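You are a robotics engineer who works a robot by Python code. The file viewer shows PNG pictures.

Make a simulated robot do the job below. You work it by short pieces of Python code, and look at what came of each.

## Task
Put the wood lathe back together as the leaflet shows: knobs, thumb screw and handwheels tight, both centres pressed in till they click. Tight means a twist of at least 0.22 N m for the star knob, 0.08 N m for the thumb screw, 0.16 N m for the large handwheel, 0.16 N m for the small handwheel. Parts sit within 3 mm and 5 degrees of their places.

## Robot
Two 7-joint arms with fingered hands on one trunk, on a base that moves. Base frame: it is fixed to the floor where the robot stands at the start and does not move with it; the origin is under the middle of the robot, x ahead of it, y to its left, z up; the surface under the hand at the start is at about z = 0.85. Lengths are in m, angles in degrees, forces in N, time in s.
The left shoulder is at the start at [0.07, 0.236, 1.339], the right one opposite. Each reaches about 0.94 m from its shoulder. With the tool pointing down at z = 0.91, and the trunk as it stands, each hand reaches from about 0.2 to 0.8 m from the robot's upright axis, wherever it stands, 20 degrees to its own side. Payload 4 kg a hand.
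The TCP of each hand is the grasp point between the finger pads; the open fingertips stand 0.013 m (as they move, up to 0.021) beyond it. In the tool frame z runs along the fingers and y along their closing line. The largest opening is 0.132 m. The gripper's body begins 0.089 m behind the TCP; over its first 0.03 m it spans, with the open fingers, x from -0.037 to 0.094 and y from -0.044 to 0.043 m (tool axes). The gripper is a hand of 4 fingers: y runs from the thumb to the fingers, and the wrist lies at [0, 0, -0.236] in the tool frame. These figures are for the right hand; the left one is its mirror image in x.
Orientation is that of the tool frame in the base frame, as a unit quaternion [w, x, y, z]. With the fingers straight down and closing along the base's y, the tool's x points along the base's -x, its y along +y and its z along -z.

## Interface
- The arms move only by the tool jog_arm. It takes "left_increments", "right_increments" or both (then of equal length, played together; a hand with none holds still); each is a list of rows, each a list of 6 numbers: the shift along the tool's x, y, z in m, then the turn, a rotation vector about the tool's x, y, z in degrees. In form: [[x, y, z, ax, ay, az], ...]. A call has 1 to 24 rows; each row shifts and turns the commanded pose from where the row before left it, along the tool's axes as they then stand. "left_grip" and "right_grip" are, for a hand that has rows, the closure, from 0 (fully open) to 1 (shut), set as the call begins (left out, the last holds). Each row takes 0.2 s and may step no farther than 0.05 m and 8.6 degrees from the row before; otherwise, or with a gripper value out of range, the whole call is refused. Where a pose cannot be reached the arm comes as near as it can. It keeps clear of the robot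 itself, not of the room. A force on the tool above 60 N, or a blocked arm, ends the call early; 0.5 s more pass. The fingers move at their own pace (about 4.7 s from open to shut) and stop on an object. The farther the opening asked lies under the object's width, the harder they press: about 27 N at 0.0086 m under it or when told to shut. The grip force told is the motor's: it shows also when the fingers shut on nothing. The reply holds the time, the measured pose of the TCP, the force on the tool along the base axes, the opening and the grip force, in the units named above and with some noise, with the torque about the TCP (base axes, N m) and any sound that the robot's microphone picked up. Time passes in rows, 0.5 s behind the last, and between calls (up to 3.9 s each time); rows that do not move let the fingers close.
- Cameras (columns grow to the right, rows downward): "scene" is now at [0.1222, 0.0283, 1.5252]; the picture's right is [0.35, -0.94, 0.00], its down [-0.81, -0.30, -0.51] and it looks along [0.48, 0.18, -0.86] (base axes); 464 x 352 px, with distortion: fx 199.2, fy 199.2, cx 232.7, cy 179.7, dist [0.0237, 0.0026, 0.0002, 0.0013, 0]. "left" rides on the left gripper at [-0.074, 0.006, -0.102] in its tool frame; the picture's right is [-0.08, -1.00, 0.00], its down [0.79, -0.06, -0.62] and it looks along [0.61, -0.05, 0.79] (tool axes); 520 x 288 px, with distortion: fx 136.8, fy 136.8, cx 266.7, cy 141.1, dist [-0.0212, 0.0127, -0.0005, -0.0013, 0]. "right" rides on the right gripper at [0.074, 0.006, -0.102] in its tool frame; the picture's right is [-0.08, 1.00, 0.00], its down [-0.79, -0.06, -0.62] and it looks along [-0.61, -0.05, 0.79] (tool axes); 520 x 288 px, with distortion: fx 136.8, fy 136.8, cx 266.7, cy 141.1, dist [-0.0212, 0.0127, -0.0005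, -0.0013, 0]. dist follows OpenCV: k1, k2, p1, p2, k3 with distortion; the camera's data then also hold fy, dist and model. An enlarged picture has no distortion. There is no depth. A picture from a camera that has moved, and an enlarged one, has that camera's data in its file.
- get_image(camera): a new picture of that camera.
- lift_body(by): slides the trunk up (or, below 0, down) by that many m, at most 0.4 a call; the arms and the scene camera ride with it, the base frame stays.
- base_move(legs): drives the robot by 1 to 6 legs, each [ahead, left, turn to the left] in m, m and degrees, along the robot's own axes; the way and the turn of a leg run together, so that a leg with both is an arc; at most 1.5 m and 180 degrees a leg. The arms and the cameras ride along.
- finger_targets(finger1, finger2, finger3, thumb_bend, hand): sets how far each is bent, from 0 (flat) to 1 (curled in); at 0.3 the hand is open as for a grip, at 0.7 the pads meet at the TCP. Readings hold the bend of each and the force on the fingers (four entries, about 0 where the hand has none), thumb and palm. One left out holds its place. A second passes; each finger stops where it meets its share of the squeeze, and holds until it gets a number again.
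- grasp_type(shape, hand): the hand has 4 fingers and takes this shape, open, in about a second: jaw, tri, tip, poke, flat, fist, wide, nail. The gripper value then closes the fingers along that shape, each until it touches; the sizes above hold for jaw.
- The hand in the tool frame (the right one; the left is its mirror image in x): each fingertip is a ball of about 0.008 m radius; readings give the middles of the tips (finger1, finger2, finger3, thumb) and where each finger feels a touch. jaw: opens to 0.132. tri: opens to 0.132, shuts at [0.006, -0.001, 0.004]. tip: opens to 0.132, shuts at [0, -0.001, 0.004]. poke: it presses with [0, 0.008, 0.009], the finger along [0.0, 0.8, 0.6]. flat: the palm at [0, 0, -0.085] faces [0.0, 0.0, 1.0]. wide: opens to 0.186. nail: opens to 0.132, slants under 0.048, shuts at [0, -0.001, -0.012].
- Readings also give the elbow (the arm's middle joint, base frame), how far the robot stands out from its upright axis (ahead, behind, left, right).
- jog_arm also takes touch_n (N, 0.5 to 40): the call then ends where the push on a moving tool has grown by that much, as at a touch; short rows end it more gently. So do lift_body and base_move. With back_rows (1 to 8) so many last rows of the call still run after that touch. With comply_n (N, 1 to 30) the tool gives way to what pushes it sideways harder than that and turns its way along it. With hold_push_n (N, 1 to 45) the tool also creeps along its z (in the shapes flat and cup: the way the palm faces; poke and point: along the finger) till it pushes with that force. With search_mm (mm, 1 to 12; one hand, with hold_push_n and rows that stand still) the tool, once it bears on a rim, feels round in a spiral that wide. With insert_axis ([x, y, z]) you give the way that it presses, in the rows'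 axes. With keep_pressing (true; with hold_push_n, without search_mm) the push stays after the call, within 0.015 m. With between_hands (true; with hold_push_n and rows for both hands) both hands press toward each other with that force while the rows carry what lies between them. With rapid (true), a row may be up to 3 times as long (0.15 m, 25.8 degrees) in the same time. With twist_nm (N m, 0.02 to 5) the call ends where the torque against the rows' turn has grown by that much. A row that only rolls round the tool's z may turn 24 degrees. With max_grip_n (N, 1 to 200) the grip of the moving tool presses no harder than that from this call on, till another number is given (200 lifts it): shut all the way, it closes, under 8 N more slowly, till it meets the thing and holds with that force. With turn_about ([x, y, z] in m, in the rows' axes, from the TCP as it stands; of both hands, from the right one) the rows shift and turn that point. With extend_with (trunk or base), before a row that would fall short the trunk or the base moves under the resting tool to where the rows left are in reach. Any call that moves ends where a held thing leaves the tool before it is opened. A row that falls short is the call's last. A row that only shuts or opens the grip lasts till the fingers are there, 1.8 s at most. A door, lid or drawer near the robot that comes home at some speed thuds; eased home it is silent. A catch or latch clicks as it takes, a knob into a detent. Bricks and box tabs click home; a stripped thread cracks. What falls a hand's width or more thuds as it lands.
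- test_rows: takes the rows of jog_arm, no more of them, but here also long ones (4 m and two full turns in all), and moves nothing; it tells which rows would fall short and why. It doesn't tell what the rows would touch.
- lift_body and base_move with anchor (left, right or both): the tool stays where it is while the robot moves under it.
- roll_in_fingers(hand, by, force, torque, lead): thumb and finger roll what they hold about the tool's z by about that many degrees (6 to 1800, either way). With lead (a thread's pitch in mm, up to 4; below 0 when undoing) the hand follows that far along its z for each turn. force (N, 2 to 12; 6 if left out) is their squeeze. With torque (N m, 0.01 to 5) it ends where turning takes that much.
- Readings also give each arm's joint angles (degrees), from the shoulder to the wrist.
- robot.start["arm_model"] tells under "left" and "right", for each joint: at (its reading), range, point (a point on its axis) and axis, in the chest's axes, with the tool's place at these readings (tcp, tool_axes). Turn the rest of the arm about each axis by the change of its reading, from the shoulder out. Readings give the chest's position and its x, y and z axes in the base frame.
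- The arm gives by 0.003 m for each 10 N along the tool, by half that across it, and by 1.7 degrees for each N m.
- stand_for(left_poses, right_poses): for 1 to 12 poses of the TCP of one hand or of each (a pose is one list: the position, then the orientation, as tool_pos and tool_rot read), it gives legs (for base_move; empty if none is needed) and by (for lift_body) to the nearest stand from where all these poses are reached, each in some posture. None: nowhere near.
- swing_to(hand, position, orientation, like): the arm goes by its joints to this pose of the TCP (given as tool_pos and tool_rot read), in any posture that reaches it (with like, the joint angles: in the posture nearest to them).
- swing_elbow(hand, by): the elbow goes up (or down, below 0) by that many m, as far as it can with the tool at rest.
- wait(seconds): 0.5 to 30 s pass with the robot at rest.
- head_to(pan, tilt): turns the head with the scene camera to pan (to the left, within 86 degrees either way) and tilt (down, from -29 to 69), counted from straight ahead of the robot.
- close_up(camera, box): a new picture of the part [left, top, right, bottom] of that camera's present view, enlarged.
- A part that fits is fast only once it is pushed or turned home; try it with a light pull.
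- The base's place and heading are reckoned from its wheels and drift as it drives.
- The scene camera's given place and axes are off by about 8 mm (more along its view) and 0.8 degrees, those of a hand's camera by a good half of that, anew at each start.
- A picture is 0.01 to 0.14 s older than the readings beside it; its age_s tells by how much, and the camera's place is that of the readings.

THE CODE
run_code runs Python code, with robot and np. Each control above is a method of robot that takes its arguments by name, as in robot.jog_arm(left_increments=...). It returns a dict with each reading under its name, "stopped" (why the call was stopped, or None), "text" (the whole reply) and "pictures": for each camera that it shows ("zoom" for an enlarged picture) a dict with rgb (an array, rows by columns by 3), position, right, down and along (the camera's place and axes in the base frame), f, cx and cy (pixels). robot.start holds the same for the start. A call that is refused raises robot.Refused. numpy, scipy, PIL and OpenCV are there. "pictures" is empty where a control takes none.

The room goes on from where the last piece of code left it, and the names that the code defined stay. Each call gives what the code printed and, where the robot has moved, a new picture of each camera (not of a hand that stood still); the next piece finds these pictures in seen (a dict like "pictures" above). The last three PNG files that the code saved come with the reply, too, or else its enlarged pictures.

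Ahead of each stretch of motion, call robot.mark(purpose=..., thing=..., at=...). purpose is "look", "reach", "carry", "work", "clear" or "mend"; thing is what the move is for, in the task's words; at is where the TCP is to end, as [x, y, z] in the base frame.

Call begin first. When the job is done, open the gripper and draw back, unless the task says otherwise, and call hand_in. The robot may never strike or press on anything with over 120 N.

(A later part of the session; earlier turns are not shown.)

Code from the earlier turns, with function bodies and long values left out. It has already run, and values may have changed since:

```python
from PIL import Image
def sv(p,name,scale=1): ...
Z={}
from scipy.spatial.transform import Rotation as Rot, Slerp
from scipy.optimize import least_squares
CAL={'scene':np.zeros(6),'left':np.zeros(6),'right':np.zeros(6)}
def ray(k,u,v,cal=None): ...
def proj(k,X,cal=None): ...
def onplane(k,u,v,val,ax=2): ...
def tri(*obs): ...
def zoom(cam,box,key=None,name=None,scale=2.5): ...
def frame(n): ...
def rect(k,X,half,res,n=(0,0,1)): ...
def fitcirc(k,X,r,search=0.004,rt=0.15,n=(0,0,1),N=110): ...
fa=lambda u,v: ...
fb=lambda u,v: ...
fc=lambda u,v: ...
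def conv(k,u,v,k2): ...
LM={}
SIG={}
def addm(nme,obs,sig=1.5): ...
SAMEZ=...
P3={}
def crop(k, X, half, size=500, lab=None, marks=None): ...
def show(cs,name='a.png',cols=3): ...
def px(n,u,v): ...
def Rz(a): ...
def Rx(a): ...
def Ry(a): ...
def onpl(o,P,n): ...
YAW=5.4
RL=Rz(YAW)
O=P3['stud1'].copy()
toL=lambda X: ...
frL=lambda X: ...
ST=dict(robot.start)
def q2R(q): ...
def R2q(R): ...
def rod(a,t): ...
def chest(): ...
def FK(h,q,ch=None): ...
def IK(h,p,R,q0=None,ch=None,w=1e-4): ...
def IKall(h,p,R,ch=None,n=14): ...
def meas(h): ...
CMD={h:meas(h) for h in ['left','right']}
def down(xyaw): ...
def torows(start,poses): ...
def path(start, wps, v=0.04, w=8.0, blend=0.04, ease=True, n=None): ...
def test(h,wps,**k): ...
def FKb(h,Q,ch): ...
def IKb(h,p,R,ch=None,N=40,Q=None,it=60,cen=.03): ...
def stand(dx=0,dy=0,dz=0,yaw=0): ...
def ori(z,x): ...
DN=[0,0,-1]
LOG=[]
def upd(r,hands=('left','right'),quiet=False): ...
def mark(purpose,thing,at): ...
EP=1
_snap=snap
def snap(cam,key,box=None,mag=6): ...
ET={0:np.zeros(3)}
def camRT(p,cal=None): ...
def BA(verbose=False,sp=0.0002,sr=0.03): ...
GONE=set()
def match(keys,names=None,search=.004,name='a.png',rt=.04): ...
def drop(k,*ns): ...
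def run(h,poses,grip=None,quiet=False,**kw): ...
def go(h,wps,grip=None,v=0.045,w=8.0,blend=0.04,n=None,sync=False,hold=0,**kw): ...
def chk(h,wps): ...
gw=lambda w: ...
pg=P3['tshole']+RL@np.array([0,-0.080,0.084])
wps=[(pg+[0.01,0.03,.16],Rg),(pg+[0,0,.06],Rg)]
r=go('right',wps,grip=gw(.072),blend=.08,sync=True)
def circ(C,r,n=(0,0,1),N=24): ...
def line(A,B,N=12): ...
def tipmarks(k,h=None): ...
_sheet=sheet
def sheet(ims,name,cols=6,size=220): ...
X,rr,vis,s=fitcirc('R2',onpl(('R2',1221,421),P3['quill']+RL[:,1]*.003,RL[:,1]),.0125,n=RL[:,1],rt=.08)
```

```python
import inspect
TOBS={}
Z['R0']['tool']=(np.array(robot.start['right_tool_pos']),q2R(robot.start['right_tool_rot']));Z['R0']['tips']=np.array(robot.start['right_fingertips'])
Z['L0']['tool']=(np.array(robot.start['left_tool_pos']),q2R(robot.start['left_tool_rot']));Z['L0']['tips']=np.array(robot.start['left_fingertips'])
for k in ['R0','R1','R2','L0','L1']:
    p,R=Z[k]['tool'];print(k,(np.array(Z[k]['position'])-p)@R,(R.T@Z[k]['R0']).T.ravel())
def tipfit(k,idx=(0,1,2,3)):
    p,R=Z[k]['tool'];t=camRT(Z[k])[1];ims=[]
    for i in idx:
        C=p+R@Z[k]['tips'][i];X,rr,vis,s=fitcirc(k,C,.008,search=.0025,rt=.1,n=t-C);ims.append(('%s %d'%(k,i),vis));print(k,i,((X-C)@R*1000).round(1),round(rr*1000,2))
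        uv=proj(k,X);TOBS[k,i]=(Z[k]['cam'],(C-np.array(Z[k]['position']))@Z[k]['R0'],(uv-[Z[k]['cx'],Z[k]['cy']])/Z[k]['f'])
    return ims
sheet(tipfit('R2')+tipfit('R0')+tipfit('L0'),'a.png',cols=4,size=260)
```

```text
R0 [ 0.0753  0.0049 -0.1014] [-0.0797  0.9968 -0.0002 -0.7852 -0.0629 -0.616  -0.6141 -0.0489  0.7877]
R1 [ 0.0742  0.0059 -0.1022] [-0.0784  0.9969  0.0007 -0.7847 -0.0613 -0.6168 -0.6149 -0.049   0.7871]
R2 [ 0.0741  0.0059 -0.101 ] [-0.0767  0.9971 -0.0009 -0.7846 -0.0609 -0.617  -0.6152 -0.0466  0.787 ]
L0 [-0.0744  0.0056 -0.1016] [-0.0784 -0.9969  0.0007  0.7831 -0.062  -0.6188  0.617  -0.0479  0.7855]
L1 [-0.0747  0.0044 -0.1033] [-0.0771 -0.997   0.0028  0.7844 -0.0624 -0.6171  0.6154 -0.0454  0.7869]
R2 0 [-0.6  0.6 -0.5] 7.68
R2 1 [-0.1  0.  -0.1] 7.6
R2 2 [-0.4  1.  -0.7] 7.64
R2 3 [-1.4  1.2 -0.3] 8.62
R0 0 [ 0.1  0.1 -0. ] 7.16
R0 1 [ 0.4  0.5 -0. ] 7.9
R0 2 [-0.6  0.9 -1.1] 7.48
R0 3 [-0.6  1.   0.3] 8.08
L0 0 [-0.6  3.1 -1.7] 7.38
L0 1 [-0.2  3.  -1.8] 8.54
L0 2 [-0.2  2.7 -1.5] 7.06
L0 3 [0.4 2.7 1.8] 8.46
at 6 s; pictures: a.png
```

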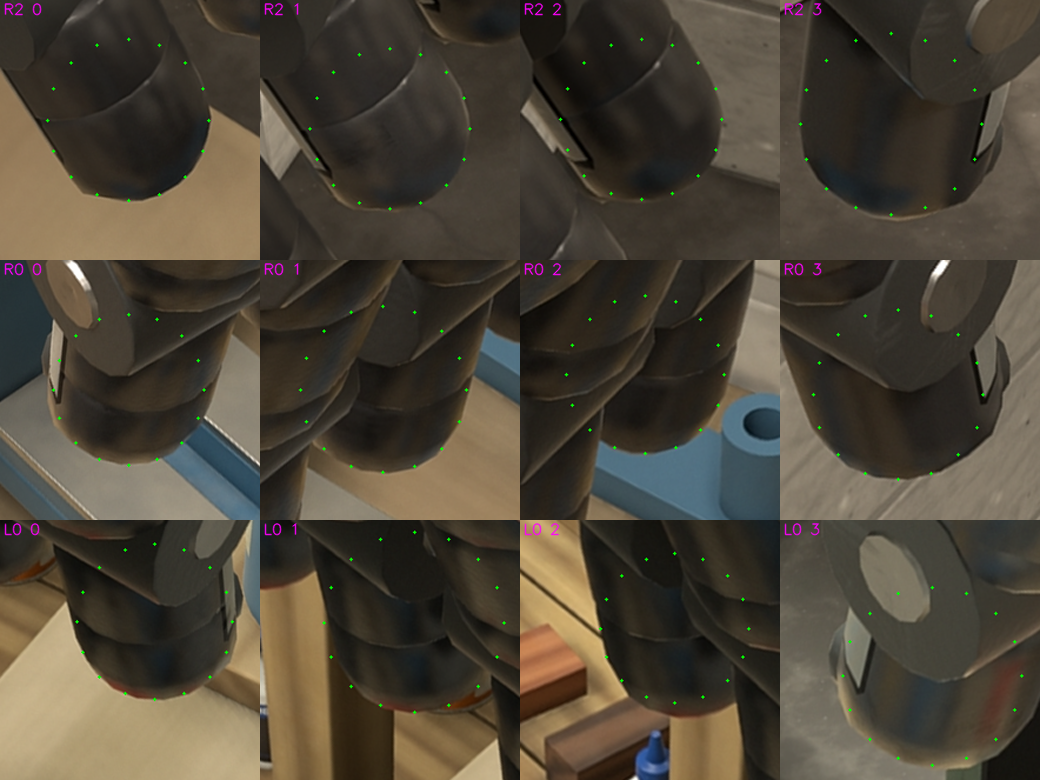

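```python
def mount(h):
    s=1 if h=='right' else -1;a=np.radians(4.48);t=np.radians(38.1)
    al=np.array([-s*np.cos(a)*np.sin(t),-np.sin(a)*np.sin(t),np.cos(t)]);rt=np.array([-np.sin(a),s*np.cos(a),0])
    return np.array([s*.0743,.0058,-.1018]),np.array([rt,np.cross(al,rt),al]).T
def toolof(p,h=None):
    h=h or p['cam'];R=np.array([p['right'],p['down'],p['along']],float).T;U,_,Vt=np.linalg.svd(R);R=U@Vt
    m,Rm=mount(h);Rt=R@Rm.T;return np.array(p['position'])-Rt@m,Rt
for k in ['R0','R1','R2','L0','L1']: Z[k]['tool']=toolof(Z[k])
def snap(cam,key,box=None,mag=6):
    q=_snap(cam,key,box,mag);q['ep']=EP
    if cam!='scene': q['tool']=toolof(q);q['tips']=np.array(ST[cam+'_fingertips'])
    return q
for k,y in [('R0',.074),('L0',.074),('R2',.0441)]:
    s=1 if k[0]=='R' else -1;Z[k]['tips']=np.array([[.023*s,y,.005],[0,y,.005],[-.023*s,y,.005],[0,-y-.0012,.004]]);tipfit(k)
def tobs_terms(x,H,g):
    cams=['scene','left','right'];cost=0
    for (cam,q,uv) in TOBS.values():
        c=cams.index(cam)*6
        def f(v): w=(q-v[:3])@Rot.from_rotvec(v[3:]).as_matrix();return (w[:2]/w[2]-uv)*q[2]/.0006
        r=f(x[c:c+6]);J=np.array([(f(x[c:c+6]+1e-6*e)-r)*1e6 for e in np.eye(6)]).T
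        H[c:c+6,c:c+6]+=J.T@J;g[c:c+6]+=J.T@r;cost+=r@r
    return cost
def BA(verbose=False,sp=0.0003,sr=0.06):
    names=[n for n in LM if len(LM[n])>=2]; views=sorted({k for n in names for k in LM[n]})
    for n in names:
        if n not in P3: P3[n]=tri(*[(k,*uv) for k,uv in LM[n].items()])[0]
    cams=['scene','left','right']; ix={n:i for i,n in enumerate(names)};eps=[e for e in ET if e!=EP]
    x=np.concatenate([CAL[c] for c in cams]+[ET[e] for e in eps]+[Z[k].get('d',np.zeros(6)) for k in views]+[P3[n] for n in names]); ov=18+3*len(eps);o=ov+6*len(views)
    vo={k:(np.array([ix[n] for n in names if k in LM[n]]),np.array([LM[n][k] for n in names if k in LM[n]]),np.array([SIG.get((n,k),0.5) for n in names if k in LM[n]])) for k in views}
    for i,c in enumerate(cams): CAL[c]=x[6*i:6*i+6]
    for i,e in enumerate(eps): ET[e]=x[18+3*i:21+3*i]
    for j,k in enumerate(views): Z[k]['d']=x[ov+6*j:ov+6*j+6]
    P=x[o:].reshape(-1,3);n=len(x)
    pr=np.zeros(n)
    for i,c in enumerate(cams):
        m=1 if c=='scene' else .55; pr[6*i:6*i+6]=1/(np.r_[.005,.005,.008,[np.radians(.55)]*3]*m)
    for i,e in enumerate(eps): pr[18+3*i:21+3*i]=1/.02
    for j,k in enumerate(views): pr[ov+6*j:ov+6*j+6]=1/np.r_[[Z[k].get('sp',sp)]*3,[np.radians(Z[k].get('sr',sr))]*3]
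    for it in range(25):
        H=np.diag(pr**2);g=pr**2*x;cost=((pr*x)**2).sum();m=0;cost+=tobs_terms(x,H,g)
        for j,k in enumerate(views):
            i,uv,sg=vo[k];b=proj(k,P[i]);e=(b-uv)/sg[:,None];w=1/(1+(e**2).sum(1,keepdims=True)/9)**(.25 if it<8 else .5)/sg[:,None]
            c=cams.index(Z[k]['cam']);cols=list(range(6*c,6*c+6))+list(range(ov+6*j,ov+6*j+6))
            if Z[k].get('ep',EP)!=EP: q=eps.index(Z[k]['ep']);cols+=list(range(18+3*q,21+3*q))
            J=np.zeros((len(i),2,n))
            for cc in cols: x[cc]+=1e-6;J[:,:,cc]=(proj(k,P[i])-b)*1e6*w;x[cc]-=1e-6
            for a in range(3): J[np.arange(len(i)),:,o+3*i+a]=(proj(k,P[i]+1e-6*np.eye(3)[a])-b)*1e6*w
            J=J.reshape(-1,n);r=((b-uv)*w).ravel();H+=J.T@J;g+=J.T@r;cost+=r@r;m+=len(r)
        for gr in SAMEZ:
            ii=[o+3*ix[q]+2 for q in gr if q in ix]
            for a,b in zip(ii,ii[1:]):
                J=np.zeros(n);J[a]=1/.0002;J[b]=-1/.0002;H+=np.outer(J,J);g+=J*(J@x);cost+=(J@x)**2
        dx=-np.linalg.solve(H,g);x+=dx
        if np.abs(dx).max()<1e-6 and it>9: break
    sd=np.sqrt(np.diag(np.linalg.inv(H)))
    for i,c in enumerate(cams): print(c,(CAL[c][:3]*1000).round(1),np.degrees(CAL[c][3:]).round(2),'+-',(sd[6*i:6*i+3]*1000).round(1),np.degrees(sd[6*i+3:6*i+6]).round(2))
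    print('ET',{e:np.r_[ET[e][:2]*1000,np.degrees(ET[e][2])].round(2) for e in eps[-2:]})
    for q in names:
        P3[q]=P[ix[q]].copy()
        e={k:round(float(np.linalg.norm(proj(k,P3[q])-uv)),1) for k,uv in LM[q].items()};bad={k:v for k,v in e.items() if v>4*SIG.get((q,k),.5)}
        if verbose is True or (verbose and q in verbose): print(q,P3[q],'L',toL(P3[q]),(sd[o+3*ix[q]:o+3*ix[q]+3]*1000).round(1),dict(list(e.items())[-5:]))
        elif bad: print(' outl',q,bad,end=';')
    print('cost',round(cost),m,{k:(round(np.linalg.norm(Z[k]['d'][:3])*1000,2).item(),round(np.degrees(np.linalg.norm(Z[k]['d'][3:])),3).item()) for k in [k for k in Z if k in views][-5:]})
BA(['tshole','quill','stud1','stud2','scrA','scrB','tabFR','bedFR'])
def setL():
    global O,RL,YAW
    d=P3['scrA']-P3['scrB'];YAW=np.degrees(np.arctan2(-d[0],d[1]));RL=Rz(YAW);O=P3['stud1'].copy();O[2]=P3['bedFR'][2];print('YAW',YAW,O)
setL();print(toL(P3['stud2']),toL(P3['scrA']),toL(P3['scrB']))
```

```text
R0 0 [-0.8  1.4 -1.2] 7.58
R0 1 [-0.9  1.6 -1.5] 7.84
R0 2 [-0.4  1.2 -1.1] 7.14
R0 3 [-1.7  2.1  0.6] 8.16
L0 0 [-1.1  2.8 -1.3] 7.38
L0 1 [-0.6  2.7 -1.3] 7.6
L0 2 [-0.4  2.7 -1.3] 7.0
L0 3 [1.1 2.6 1.3] 9.09
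R2 0 [-0.6  0.6 -0.5] 7.74
R2 1 [-0.9  0.9 -0.9] 8.02
R2 2 [-0.8  0.6 -0.9] 7.66
R2 3 [-1.4  1.2 -0.4] 8.72
scene [5.1 2.6 1.7] [ 0.32 -0.32  0.09] +- [0.7 0.8 0.5] [0.09 0.07 0.07]
left [ 2.3 -0.8  1. ] [-0.07 -0.22  0.4 ] +- [0.4 0.4 0.4] [0.1  0.06 0.07]
right [2.3 1.3 1.4] [ 0.11 -0.   -0.17] +- [0.2 0.3 0.4] [0.09 0.06 0.06]
ET {0: array([ 0.4 ,  2.16, -0.06])}
stud1 [0.5236 0.2216 0.9595] L [-0.0004  0.0009  0.0351] [0.5 0.4 0.8] {'S0': 0.3, 'R0': 0.0, 'S1': 0.1, 'R1': 0.1}
stud2 [0.5393 0.049  0.96  ] L [-0.001  -0.1724  0.0356] [0.8 0.4 1.2] {'S0': 0.2, 'R0': 0.3, 'S1': 0.1}
tshole [ 0.3511 -0.0358  0.8784] L [-0.1963 -0.2391 -0.046 ] [0.4 0.4 0.7] {'L0': 0.2, 'S1': 0.1, 'R1': 0.1, 'L1': 0.2, 'R2': 0.1}
scrA [0.4552 0.4061 0.8759] L [-0.0511  0.1911 -0.0485] [0.5 0.4 0.6] {'R0': 0.7, 'L0': 0.6, 'S1': 0.4, 'R1': 0.2, 'L1': 0.8}
scrB [ 0.4957 -0.0326  0.8759] L [-0.0521 -0.2495 -0.0485] [0.5 0.5 0.7] {'R0': 0.4, 'L0': 0.3, 'S1': 0.4, 'R1': 0.1, 'R2': 1.2}
bedFR [ 0.5046 -0.0703  0.9271] L [-0.0467 -0.2879  0.0027] [1.9 1.3 3.3] {'S0': 1.7, 'R0': 1.7}
tabFR [ 0.2706 -0.1998  0.8444] L [-0.2919 -0.3948 -0.08  ] [0.8 1.6 2.4] {'S0': 3.0, 'R0': 1.4, 'L0': 4.3, 'R2': 3.5}
quill [ 0.3551 -0.0785  0.9607] L [-0.1964 -0.282   0.0363] [0.4 0.4 0.7] {'R0': 0.3, 'L0': 0.0, 'S1': 0.1, 'R1': 0.1, 'R2': 0.6}
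cost 56 246 {'R0': (0.21, 0.068), 'S1': (0.08, 0.008), 'R1': (0.22, 0.065), 'L1': (0.12, 0.055), 'R2': (0.24, 0.016)}
YAW 5.272610962225919 [0.5236 0.2216 0.9271]
[-0.0002 -0.1733  0.033 ] [-0.0511  0.1901 -0.0511] [-0.0511 -0.2505 -0.0512]
at 6 s; pictures: none, as the robot has not moved
```

```python
pg=P3['tshole']+RL@np.array([0,-0.081,0.0823+0.003]);Rg=ori(DN,[0,1,0])
mark('reach','tailstock',pg)
r=go('right',[(pg,Rg)],grip=gw(.052),v=.025,sync=True)
print('cam-derived',toolof(r['pictures']['right'],'right')[0]-pg, ST['left_tool_pos'])
r=run('right',[CMD['right']]*1,grip=gw(.025))
print('cam-derived',toolof(r['pictures']['right'],'right')[0]-pg, ST['left_tool_pos'],ST['right_fingertips'])
```

```text
t 7.6 stopped: None {"right joints allow a turn about the tool's z of": [20.0, -320.0]}
  right pos [ 0.3596 -0.1155  0.9613] L [-0.1943 -0.3206  0.0342] err mm [ 1.1  1.  -2.4] deg [ 0.1 -0.1  0.1] F [-0.3, 0.4, 0.7] M [0.0, -0.05, 0.01] w 0.0513 g 0.0 [0.0, 0.0, 0.0, 0.0, 0.0, 0.0] q [ 110   67 -128  133  -70   -8  147]
Traceback (most recent call last):
  File "code28", line 5, in <module>
    print('cam-derived',toolof(r['pictures']['right'],'right')[0]-pg, ST['left_tool_pos'])
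                               ~~~~~~~~~~~~~^^^^^^^^^
KeyError: 'right'
at 8 s; pictures: scene, right
```

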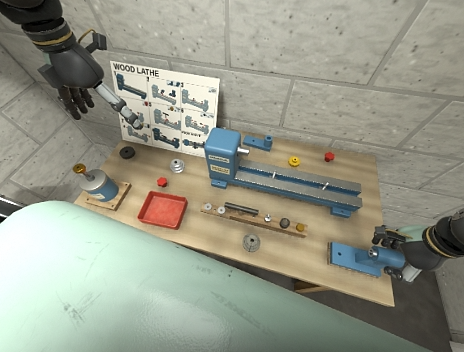

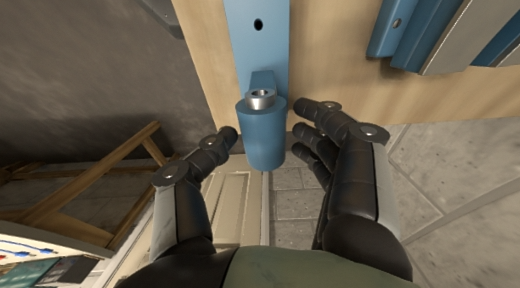

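```python
def tp(h): return toolof(robot.get_image(camera=h)['pictures'][h],h)
print(r['pictures'].keys())
print(tp('right')[0]-pg,meas('right')[0]-pg,Z['R2']['tool'][0],LOG[-2]['right_tool_pos'])
print(tp('left')[0],meas('left')[0],[l['left_tool_pos'] for l in LOG],[l['chest position'] for l in LOG])
snap('right','R3',[190,0,350,190])
A=P3['quill'];show([crop('R3',meas('right')[0],.05,800,marks=tipmarks('R3')+[circ(A,.012,RL[:,1]),circ(A-RL[:,1]*.009,.021,RL[:,1]),circ(A-RL[:,1]*.069,.021,RL[:,1])])])
```

```text
dict_keys([])
[-0.     -0.     -0.0022] [ 0.0011  0.001  -0.0024] [ 0.3572 -0.121   1.0215] [0.3569, -0.1208, 1.0223]
[0.3674 0.6243 1.1978] [0.3667 0.6242 1.1987] [[0.3666, 0.6283, 1.1962], [0.3668, 0.6242, 1.1987], [0.3667, 0.6242, 1.1987]] [[0.0042, 0.2055, 1.3384], [0.0037, 0.2009, 1.3406], [0.0037, 0.2009, 1.3404]]
at 8 s; pictures: a.png
```

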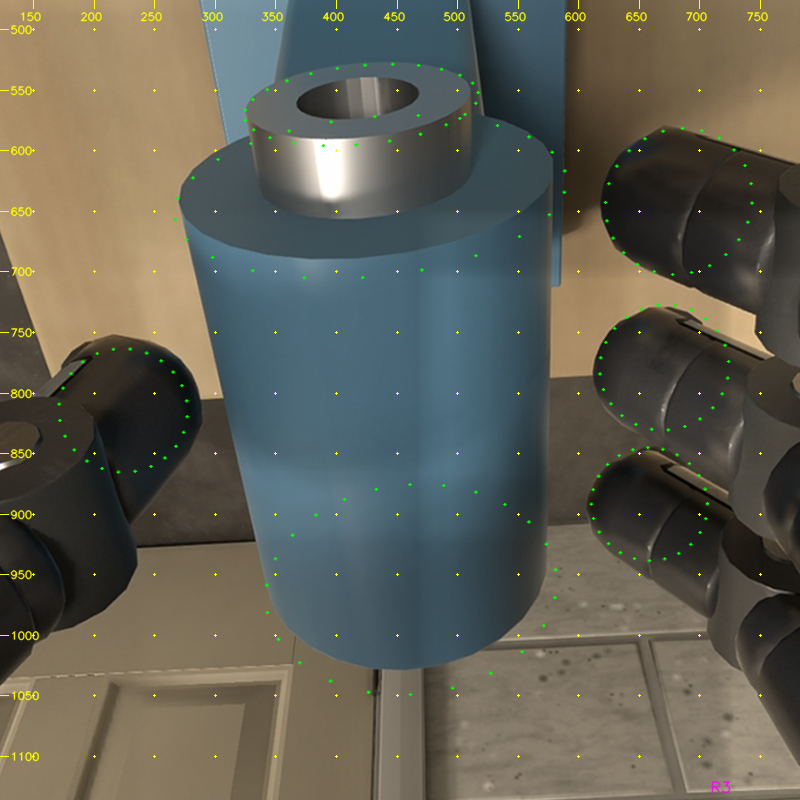

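```python
r=run('right',[CMD['right']]*1,grip=gw(.022))
print(ST['right_fingertips'])
```

```text
t 8.9 stopped: None {'left_mean force': [-0.15, 0.21, -0.27], 'right_mean force': [-0.34, 0.32, 0.38], 'right_touch': [[0.0233, 0.0201, 0.0021], [0.0006, 0.0209, 0.0039], [-0.0222, 0.0205, 0.0041], [0.0, -0.0187, 0.0024]], "right joints allow a turn about the tool's z of": [20.0, -320.0]}
  right pos [ 0.3588 -0.1169  0.9611] L [-0.1952 -0.3219  0.034 ] err mm [ 0.3 -0.4 -2.6] deg [ 0.2 -0.2  0.1] F [-0.9, 0.8, -0.5] M [0.01, -0.04, 0.0] w 0.0355 g 26.8 [8.3, 8.3, 8.3, 0.0, 26.5, 0.0] q [ 110   67 -128  133  -70   -8  146]
[[0.0229, 0.0251, 0.0048], [0.0002, 0.0253, 0.0048], [-0.023, 0.0247, 0.0054], [0.0002, -0.0242, 0.0029]]
at 9 s; pictures: scene, right
```

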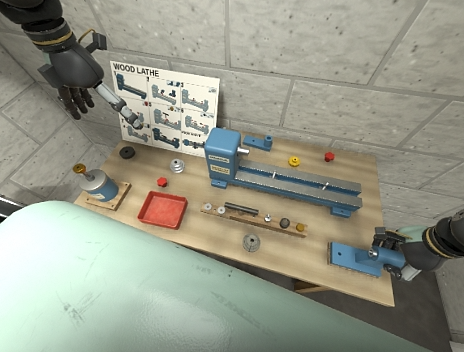

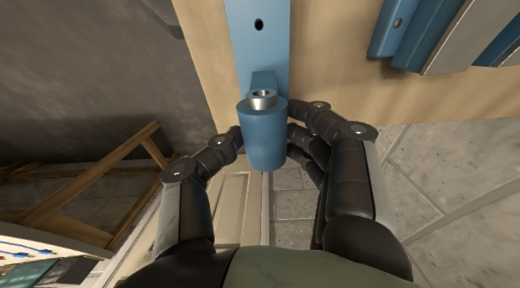

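```python
snap('right','R4',[190,0,350,120]);match(['R4'],['tshole'],search=.002,name='b.png')
TS_place=P3['stud2']+RL@np.array([0,-.081,0]);TS_place[2]=O[2]+.101
mark('carry','tailstock',TS_place)
r=go('right',[(CMD['right'][0]+[0,0,.035],None)],v=.02)
snap('right','R5',[190,0,350,120])
show([crop(k,(420,360),360,600) for k in ['R4','R5']])
```

```text
t 10.7 stopped: None {'right_touch': [[0.0225, 0.0205, 0.0043], [0.0, 0.0207, 0.0043], [-0.0233, 0.0206, 0.004], [0.001, -0.0188, 0.0014]], "right joints allow a turn about the tool's z of": [20.0, -320.0]}
  right pos [ 0.3585 -0.1162  0.9955] L [-0.1954 -0.3211  0.0684] err mm [-0.   0.3 -3.2] deg [-0.1 -0.1  0.2] F [0.5, 0.5, -9.3] M [-0.17, -0.02, -0.01] w 0.0353 g 27.1 [8.2, 8.7, 9.0, 0.1, 25.6, 0.0] q [ 114   68 -125  136  -75   -3  149]
at 11 s; pictures: scene, right, b.png, a.png
```

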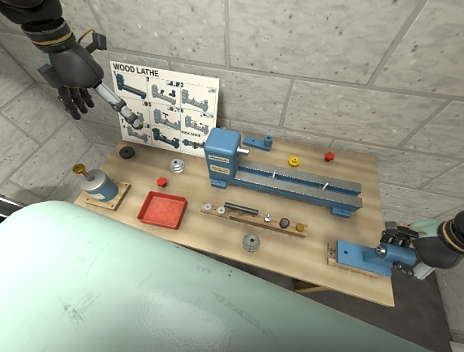

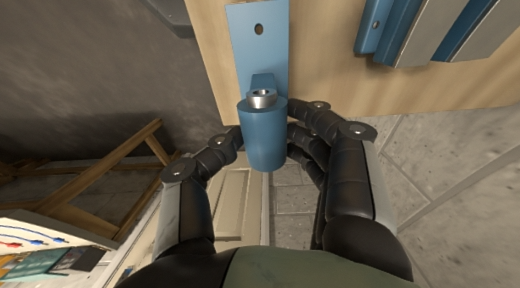

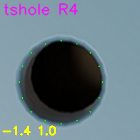

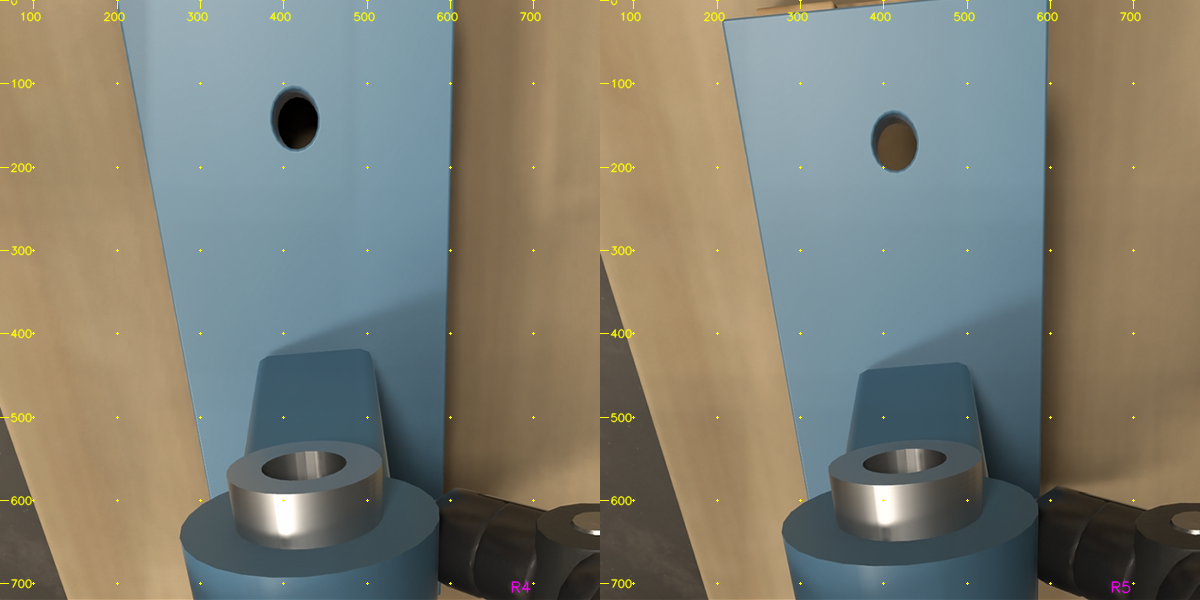

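```python
drop('R4','tshole');GONE|={'tshole','quill'}
p0=CMD['right'][0];ph=TS_place.copy();ph[2]=1.092;ph+=RL[:,1]*.000
Rh=Rot.from_rotvec(RL[:,0]*np.radians(2)).as_matrix()@Rg
r=go('right',[([p0[0]+.015,p0[1]+.005,1.092],Rh),(ph,Rh)],v=.03,blend=.05)
snap('right','R6',[190,0,350,190]);snap('scene','S6',[295,140,405,230])
show([crop('R6',(440,380),380,750),crop('S6',P3['stud2']+[0,-.04,.04],.1,750)])
```

```text
t 14.1 stopped: None {'right_touch': [[0.0226, 0.0204, 0.0043], [-0.0002, 0.0201, 0.004], [-0.0231, 0.0198, 0.0049], [0.0004, -0.0192, 0.0022]], "right joints allow a turn about the tool's z of": [30.0, -320.0]}
  right pos [ 0.546  -0.0311  1.0909] L [-0.0009 -0.2536  0.1638] err mm [-0.7  0.5 -1.1] deg [ 0.1 -0.1  0.1] F [-0.4, -0.2, -10.1] M [-0.15, 0.0, -0.01] w 0.0349 g 26.5 [9.2, 8.6, 8.5, 0.2, 25.8, 0.1] q [ 118   39 -120  100  -72   20  144]
at 14 s; pictures: scene, right, a.png
```

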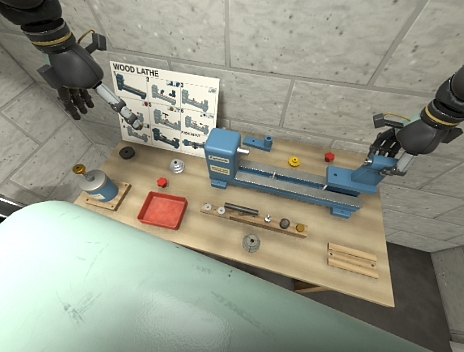

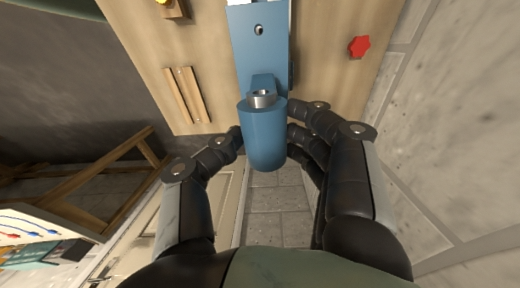

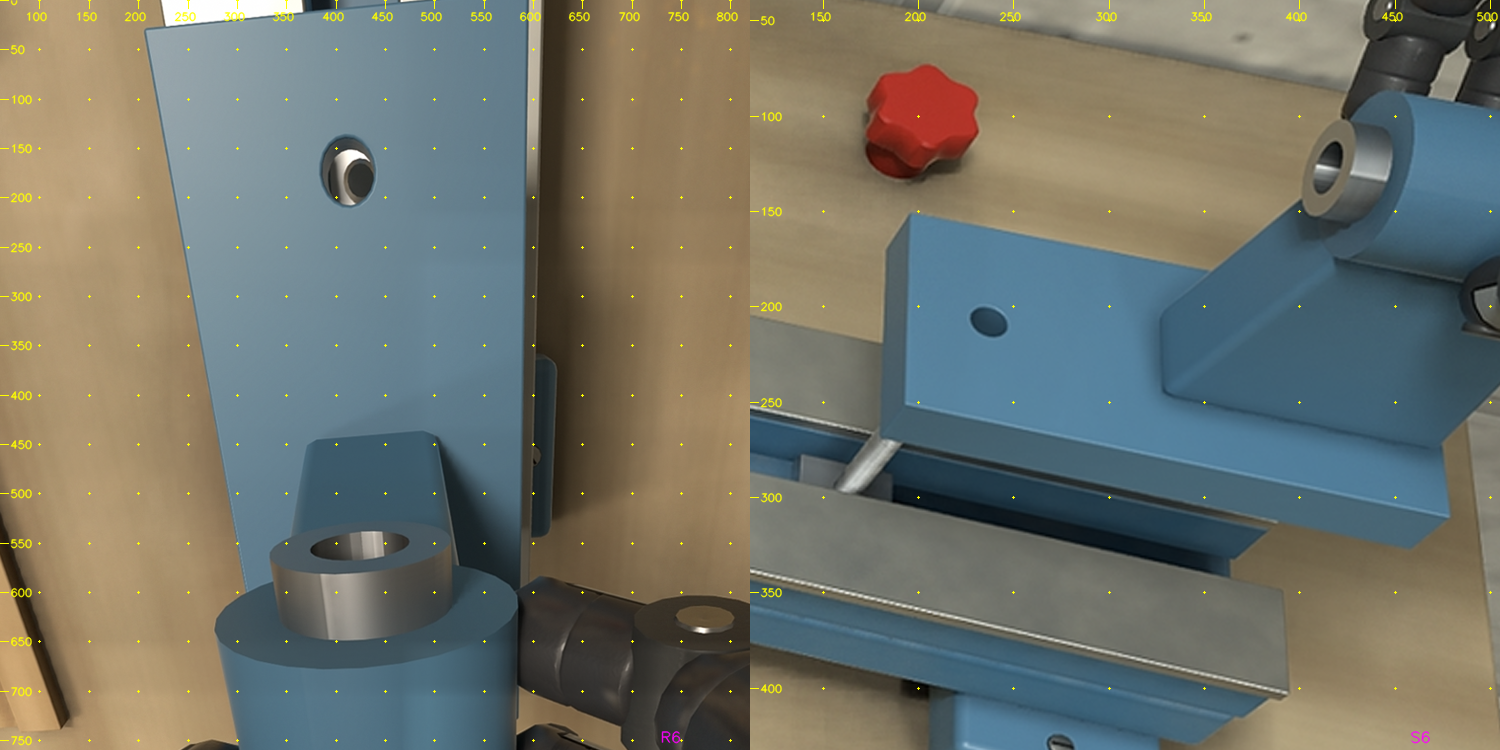

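```python
def fitpose(model,obs,p0,R0):
    def f(x):
        R=Rot.from_rotvec(x[3:]).as_matrix()@R0
        return np.concatenate([(proj(o[0],p0+x[:3]+R@np.array(model[n]))-o[1:3])/s for n,o,s in obs]+[x[3:]/.3])
    s=least_squares(f,np.zeros(6),x_scale=1e-3);sd=np.sqrt(np.diag(np.linalg.inv(s.jac.T@s.jac)))
    print('res',s.fun[:-3].round(1),'sd',(sd[:3]*1000).round(2),np.degrees(sd[3:]).round(2));return p0+s.x[:3],Rot.from_rotvec(s.x[3:]).as_matrix()@R0
VIS=[]
def cobs(o,P,r,n=(0,0,1),search=.002,rt=.06):
    k=o[0] if not isinstance(o,str) else o
    X0=np.array(P) if isinstance(o,str) else onpl(o,P,np.array(n,float))
    X,rr,vis,s=fitcirc(k,X0,r,search=search,rt=rt,n=n);VIS.append((k+' %.2f'%(rr*1000),vis));return (k,*proj(k,X))
def flush(name='b.png'): sheet(list(VIS),name,cols=8,size=180);VIS.clear()
rv=lambda R:np.degrees(Rot.from_matrix(R).as_rotvec())
TSM={n:(P3[n]-P3['tshole'])@RL for n in ['tshole','quill','tsA','tsB','tsC']};print(TSM)
H,e=tri(px('a',348,171),px('a',989,321));Q,e2=tri(px('a',360,545),px('a',1328,167));print(toL(H),e,toL(Q),e2)
obs=[('tshole',cobs(px('a',348,171),H,.0047),.5),('tshole',cobs(px('a',989,321),H,.0047),.5),('quill',cobs(px('a',360,545),Q,.0117,RL[:,1]),1),('quill',cobs(px('a',1328,167),Q,.0117,RL[:,1]),.5),
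('tsA',px('a',912,213),1.5),('tsB',px('a',905,404),1.5),('tsC',px('a',1449,516),1.5),('tsB',px('a',145,30),2)]
H,RH=fitpose(TSM,obs,H,RL);print('hole L',toL(H),'rot',rv(RL.T@RH))
so=cobs(px('a',358,180),P3['stud2'],.0029);print('stud by hand cam',toL(onplane(*so,P3['stud2'][2])),toL(P3['stud2']));flush()
```

```text
{'tshole': array([0., 0., 0.]), 'quill': array([ 0.    , -0.0429,  0.0823]), 'tsA': array([ 0.0317,  0.0219, -0.0001]), 'tsB': array([-0.0311,  0.0203, -0.0001]), 'tsC': array([-0.0311, -0.1113, -0.    ])}
[-0.0009 -0.1743  0.0805] [0.8252 0.8252] [ 0.0004 -0.2164  0.1621] [0.9047 0.9047]
res [-1.4  2.1 -4.7 -2.7 -1.6  4.2 -6.  -4.  -3.4 -1.2 -1.2 -2.2 -2.6 -0.6  1.4  0.2] sd [0.08 0.06 0.2 ] [0.11 0.18 0.3 ]
hole L [-0.0008 -0.1738  0.0801] rot [-0.6794  1.0525 -0.4974]
stud by hand cam [ 0.     -0.1722  0.033 ] [-0.0002 -0.1733  0.033 ]
at 14 s; pictures: b.png
```

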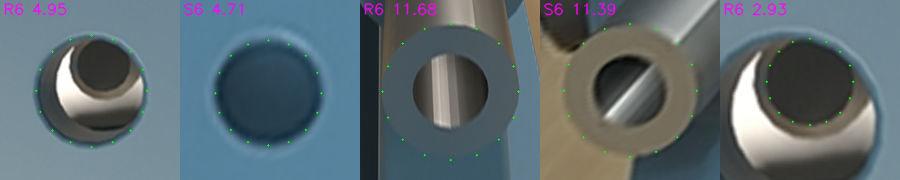

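```python
def fitpose(model,obs,p0,R0,ref=None,sv_=.001):
    ks=sorted({o[0] for n,o,s in obs if o[0]!=ref}) if ref else []
    def f(x):
        R=Rot.from_rotvec(x[3:6]).as_matrix()@R0;off={k:x[6+3*i:9+3*i] for i,k in enumerate(ks)}
        return np.concatenate([(proj(o[0],p0+x[:3]+off.get(o[0],0)+R@np.array(model[n]))-o[1:3])/s for n,o,s in obs]+[x[3:6]/.3,x[6:]/sv_])
    s=least_squares(f,np.zeros(6+3*len(ks)),x_scale=1e-3);sd=np.sqrt(np.diag(np.linalg.inv(s.jac.T@s.jac)))
    print('res',s.fun.round(1),'sd',(sd[:3]*1000).round(2),np.degrees(sd[3:6]).round(2));return p0+s.x[:3],Rot.from_rotvec(s.x[3:6]).as_matrix()@R0
TSM.update(tsA=[.0313,.0208,0],tsB=[-.0313,.0208,0],tsC=[-.0313,-.1113,0])
H,RH=fitpose(TSM,obs,H,RL,'R6');print('hole L',toL(H),'rot',rv(RL.T@RH),'bottom',toL(H+RH@[0,0,-.018]))
S=onplane(*so,P3['stud2'][2]);print(toL(S),Z['R6']['tool'][0],meas('right')[0])
```

```text
res [-0.1 -0.   0.3  0.7 -0.2  0.3 -0.2 -0.5 -0.7  0.5  0.3 -0.5 -0.6 -0.6  0.8 -0.3 -0.   0.   0.  -0.4 -1.6  0.5] sd [0.1  0.07 0.65] [0.18 0.18 0.3 ]
hole L [-0.0007 -0.1736  0.0792] rot [-0.6914  0.738   0.2025] bottom [-0.0009 -0.1738  0.0612]
[ 0.     -0.1722  0.033 ] [ 0.5471 -0.0315  1.0897] [ 0.546  -0.0311  1.0909]
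at 14 s; pictures: none, as the robot has not moved
```

```python
def xf(h,P,Pt,dR=np.eye(3)):
    p,R=CMD[h];pm=meas(h)[0]
    return p+(np.array(Pt)+dR@(pm-np.array(P))-pm),dR@R
Hb=H+RH@[0,0,-.018]
r=go('right',[xf('right',Hb,S+[0,0,.004],RL@RH.T)],v=.012)
snap('right','R7',[225,0,305,120])
H2=H+[0,0,-.024]
o1=cobs('R7',H2,.0048,search=.003);o2=cobs('R7',S,.0029,search=.003);flush()
print(toL(onplane(*o1,H2[2])),toL(onplane(*o2,S[2])))
show([crop('R7',H2,.012,500)])
```

```text
t 15.2 stopped: None {'right_touch': [[0.023, 0.0208, 0.0038], [-0.0003, 0.0194, 0.0038], [-0.0232, 0.0205, 0.0045], [0.0002, -0.0196, 0.0015]], "right joints allow a turn about the tool's z of": [30.0, -320.0]}
  right pos [ 0.5456 -0.031   1.0647] L [-0.0013 -0.2535  0.1376] err mm [-0.4  0.3 -2.1] deg [-0.1  0.1 -0.2] F [0.2, 0.2, -10.0] M [-0.17, -0.05, 0.03] w 0.0349 g 27.0 [9.3, 8.5, 8.4, 0.0, 25.9, 0.1] q [ 116   40 -121  101  -70   17  145]
[-0.0011 -0.1731  0.0552] [-0.0011 -0.1732  0.033 ]
at 15 s; pictures: scene, right, b.png, a.png
```

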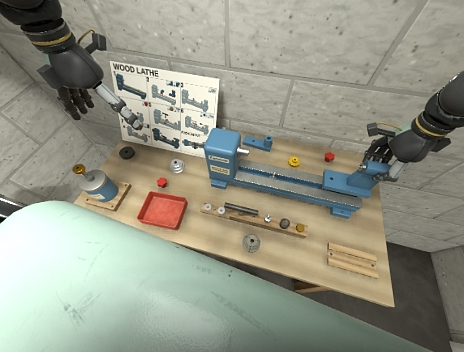

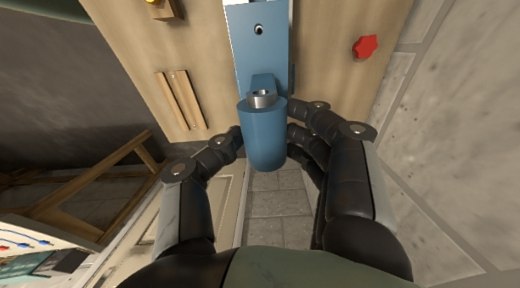

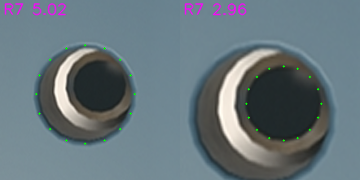

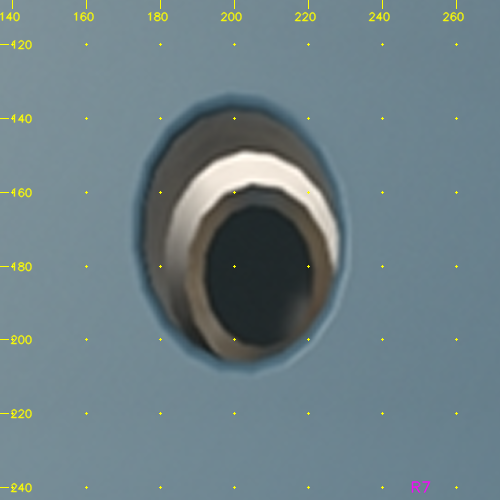

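```python
def lin(h,d,step=.004,**kw):
    p,R=CMD[h];n=int(np.ceil(np.linalg.norm(d)/step));return run(h,[(p+np.array(d)*(i+1)/n,R) for i in range(n)],**kw)
r=lin('right',[0,0,-.042],.004,touch_n=7)
snap('scene','S8',[295,150,405,230]);show([crop('S8',P3['stud2']+[0,-.04,.01],.1,800)])
```

```text
t 16.5 stopped: stopped in row 4 (right hand): the force on the tool changed by as much as was asked; the commanded pose now lies on the row's line, as far along as the tool got {'right_touch': [[0.0232, 0.0198, 0.0048], [0.0, 0.0199, 0.0034], [-0.0232, 0.0193, 0.0036], [-0.0002, -0.0194, 0.0019]], "right joints allow a turn about the tool's z of": [30.0, -320.0], 'stopped in row 4 (right hand)': "the force on the tool changed by as much as was asked; the commanded pose now lies on the row's line, as far along as the tool got"}
  right pos [ 0.5462 -0.0321  1.0581] L [-0.0008 -0.2547  0.131 ] err mm [ 0.2 -0.8 33.3] deg [-0.1  0.2 -0.2] F [-0.8, 1.0, -8.6] M [-0.16, 0.0, -0.02] w 0.0353 g 27.2 [10.1, 8.3, 8.2, 0.0, 26.0, 0.0] q [ 115   40 -120  101  -70   17  144]
at 17 s; pictures: scene, right, a.png
```

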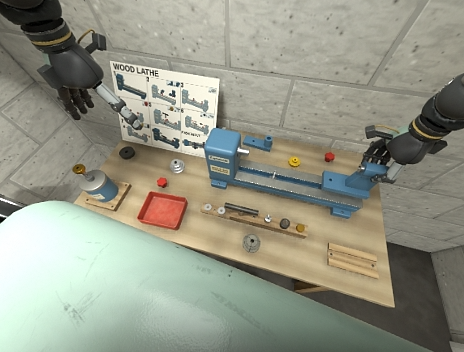

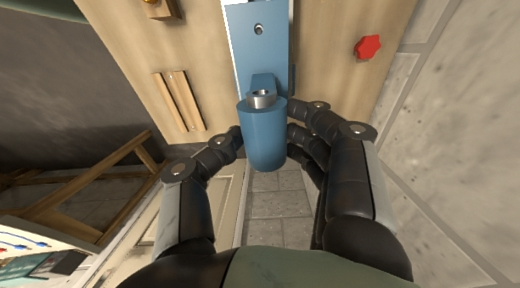

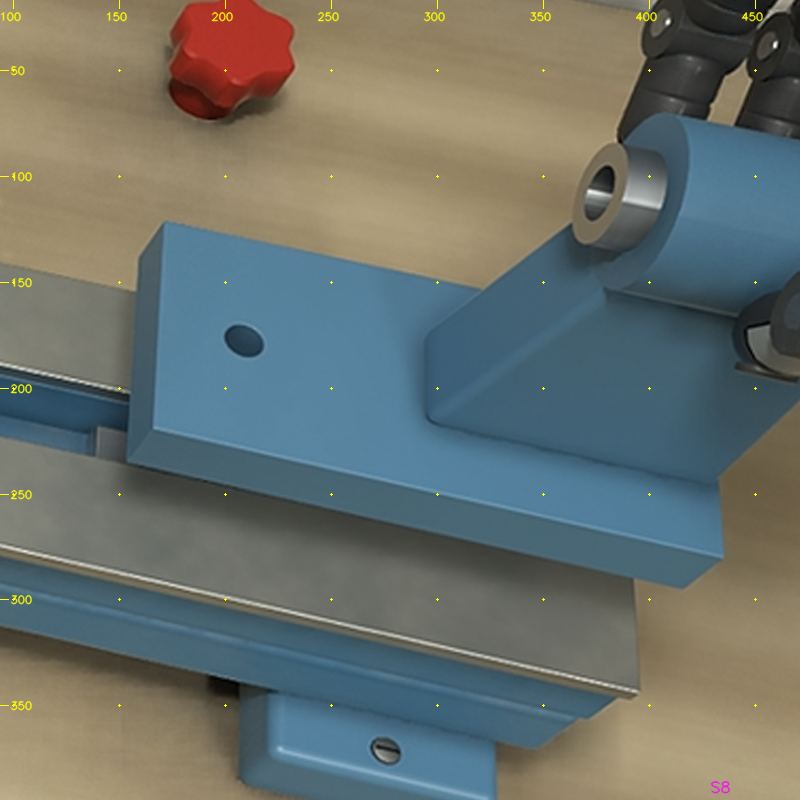

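```python
snap('right','R8',[225,0,305,120])
H2=H+[0,0,-.031]
o1=cobs('R8',H2,.0048,search=.003);o2=cobs('R8',S,.0029,search=.003);flush()
print(toL(onplane(*o1,H2[2])),toL(onplane(*o2,S[2])),o1,toL(Z['R8']['tool'][0]),toL(Z['R7']['tool'][0]))
show([crop(k,(200,170),60,500) for k in ['R7','R8']])
```

```text
[ 0.0002 -0.1713  0.0482] [-0.0002 -0.1721  0.033 ] ('R8', np.float64(200.83606112770147), np.float64(168.3905637297505)) [-0.0002 -0.2533  0.1301] [-0.0016 -0.2545  0.1382]
at 17 s; pictures: b.png, a.png
```

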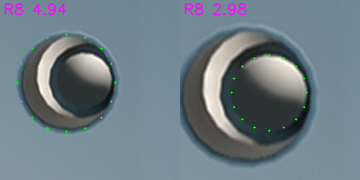

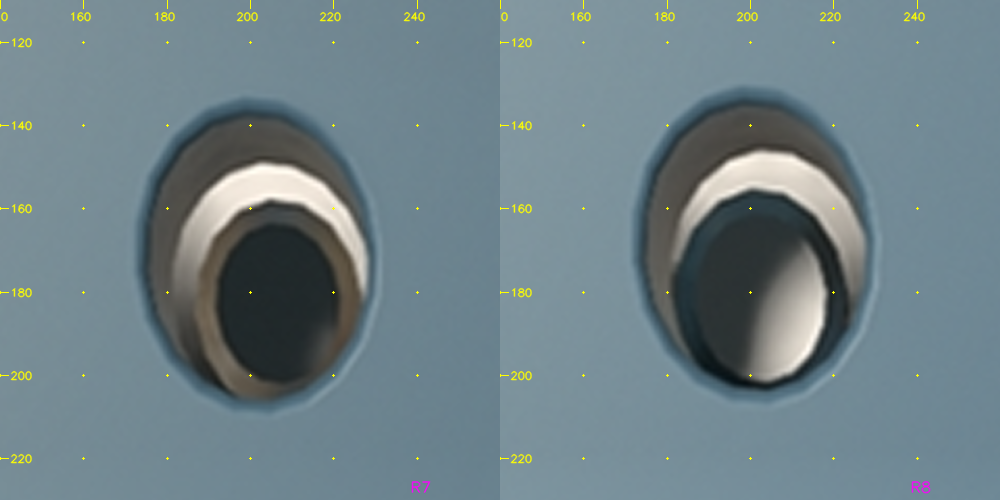

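```python
p,R=CMD['right'];p1=p+RL@np.array([-.0004,-.0008,0])
r=run('right',[(p1,R)]+[(p1+[0,0,-.002*i],R) for i in range(0,4)]+[(p1+[0,0,-.006-.004*i],R) for i in range(1,9)],touch_n=6)
snap('right','R9',[225,0,305,120]);show([crop(k,(200,170),60,500) for k in ['R8','R9']])
```

```text
t 19.4 stopped: stopped in row 12 (right hand): the force on the tool changed by as much as was asked; the commanded pose now lies on the row's line, as far along as the tool got {'right_touch': [[0.0224, 0.0203, 0.0042], [0.0004, 0.0199, 0.0046], [-0.0236, 0.0202, 0.004], [0.0, -0.0203, 0.0024]], "right joints allow a turn about the tool's z of": [30.0, -320.0], 'stopped in row 12 (right hand)': "the force on the tool changed by as much as was asked; the commanded pose now lies on the row's line, as far along as the tool got"}
  right pos [ 0.5457 -0.0322  1.0316] L [-0.0013 -0.2547  0.1045] err mm [-0.2  0.7 11.5] deg [0. 0. 0.] F [-0.2, 0.1, -8.7] M [-0.17, 0.05, -0.01] w 0.0348 g 27.4 [9.4, 8.0, 8.0, 0.0, 24.6, 0.1] q [ 111   40 -121  100  -68   14  144]
at 19 s; pictures: scene, right, a.png
```

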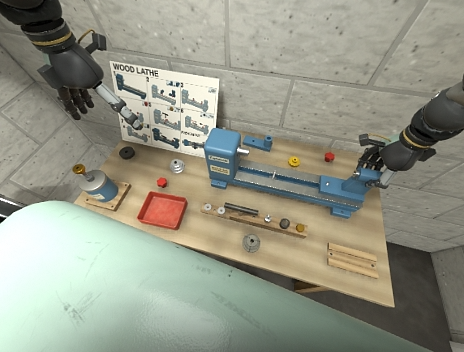

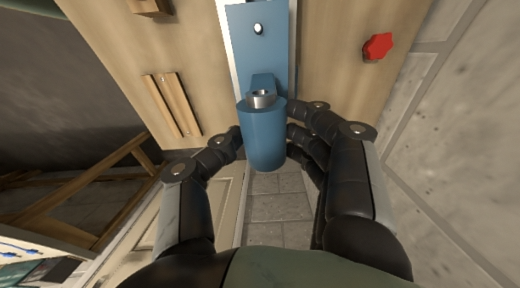

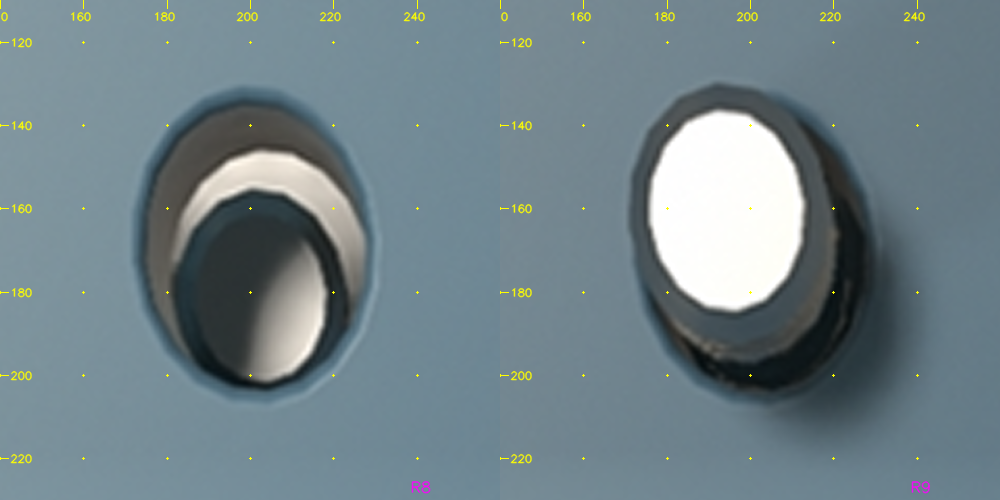

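```python
snap('scene','S9',[295,150,405,230])
show([crop('S9',P3['stud2']+[0,-.05,-.02],.075,750),crop('R2',P3['bedFR']+[.04,0,0],.065,750)])
```

```text
at 19 s; pictures: a.png
```

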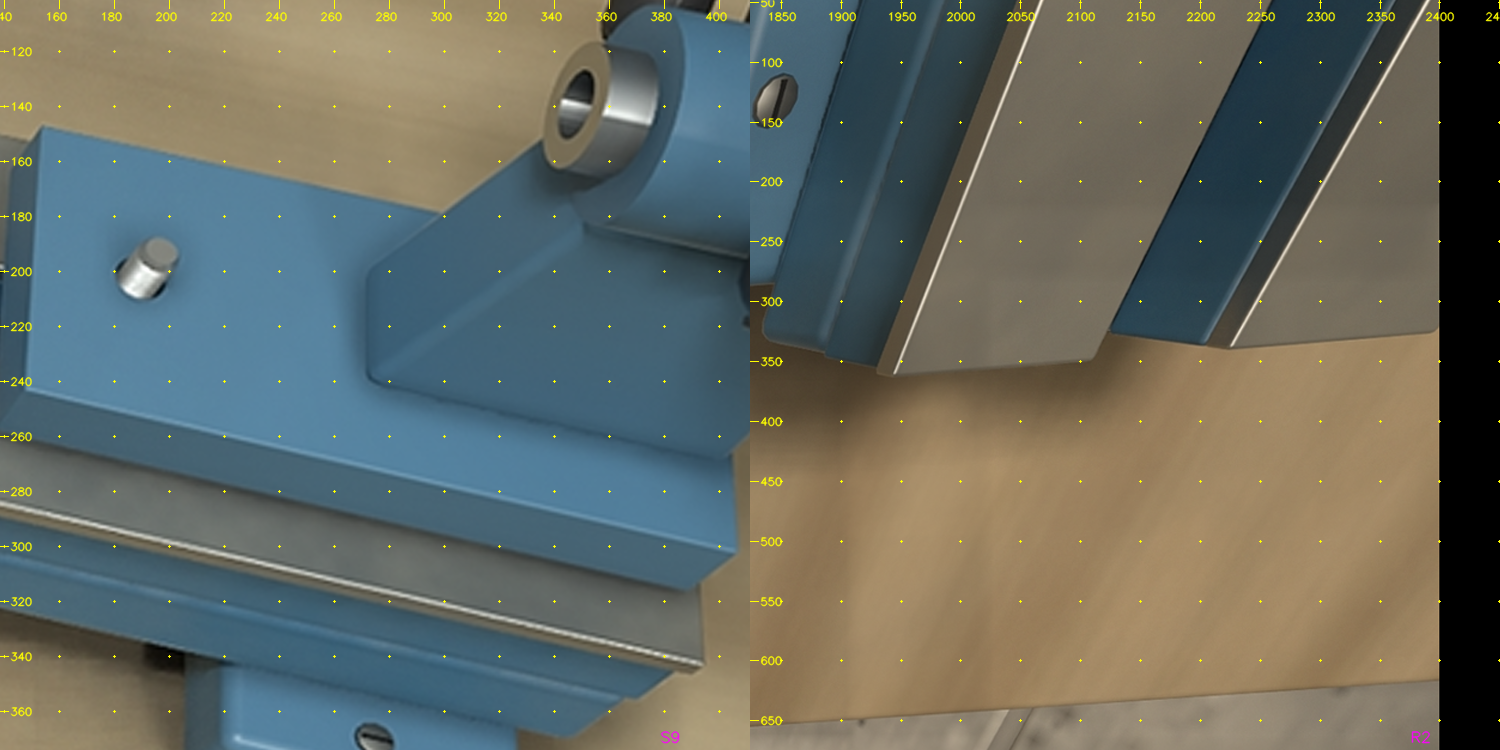

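```python
addm('bedFR',[px('a',895,375),px('a',703,662)],1)
match(['S9'],['stud2','scrB'],search=.002,name='b.png')
BA(['bedFR','stud2']);setL()
for nme,uv in {'C top':(737,552),'C bot':(690,590),'B top':(26,388),'Bb':(0,438),'hole':(141,278)}.items():
    print(nme,toL(onpl(px('a',*uv),frL([-.0313 if nme!='hole' else 0,0,0]),RL[:,0])))
print([toL(onplane(*px('a',*uv),O[2])) for uv in [(895,375),(1095,358),(1230,347),(1438,331)]])
```

```text
scene [5.1 2.6 1.7] [ 0.33 -0.33  0.08] +- [0.7 0.8 0.5] [0.09 0.07 0.06]
left [ 2.3 -0.8  1. ] [-0.07 -0.22  0.4 ] +- [0.4 0.4 0.4] [0.1  0.06 0.07]
right [2.3 1.3 1.4] [ 0.11 -0.   -0.17] +- [0.2 0.3 0.4] [0.09 0.06 0.06]
ET {0: array([ 0.4 ,  2.13, -0.06])}
stud2 [0.5392 0.049  0.9601] L [-0.0003 -0.1733  0.033 ] [0.8 0.4 1.1] {'S0': 0.2, 'R0': 0.2, 'S1': 0.1, 'S9': 0.1}
bedFR [ 0.5056 -0.0712  0.926 ] L [-0.0449 -0.2898 -0.0011] [1.1 0.5 1.4] {'S0': 0.6, 'R0': 2.7, 'R2': 0.1, 'S9': 0.4}
cost 57 254 {'S1': (0.06, 0.005), 'R1': (0.21, 0.065), 'L1': (0.12, 0.055), 'R2': (0.24, 0.019), 'S9': (0.04, 0.016)}
YAW 5.270544313253995 [0.5236 0.2215 0.926 ]
C top [-0.0313 -0.2861  0.0207]
C bot [-0.0313 -0.2864  0.0034]
B top [-0.0313 -0.1528  0.0226]
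Bb [-0.0313 -0.155   0.0022]
hole [ 0.     -0.1737  0.0228]
[array([-0.0449, -0.2898,  0.    ]), array([-0.0116, -0.2897,  0.    ]), array([ 0.0106, -0.2897,  0.    ]), array([ 0.0444, -0.2898,  0.    ])]
at 19 s; pictures: b.png
```

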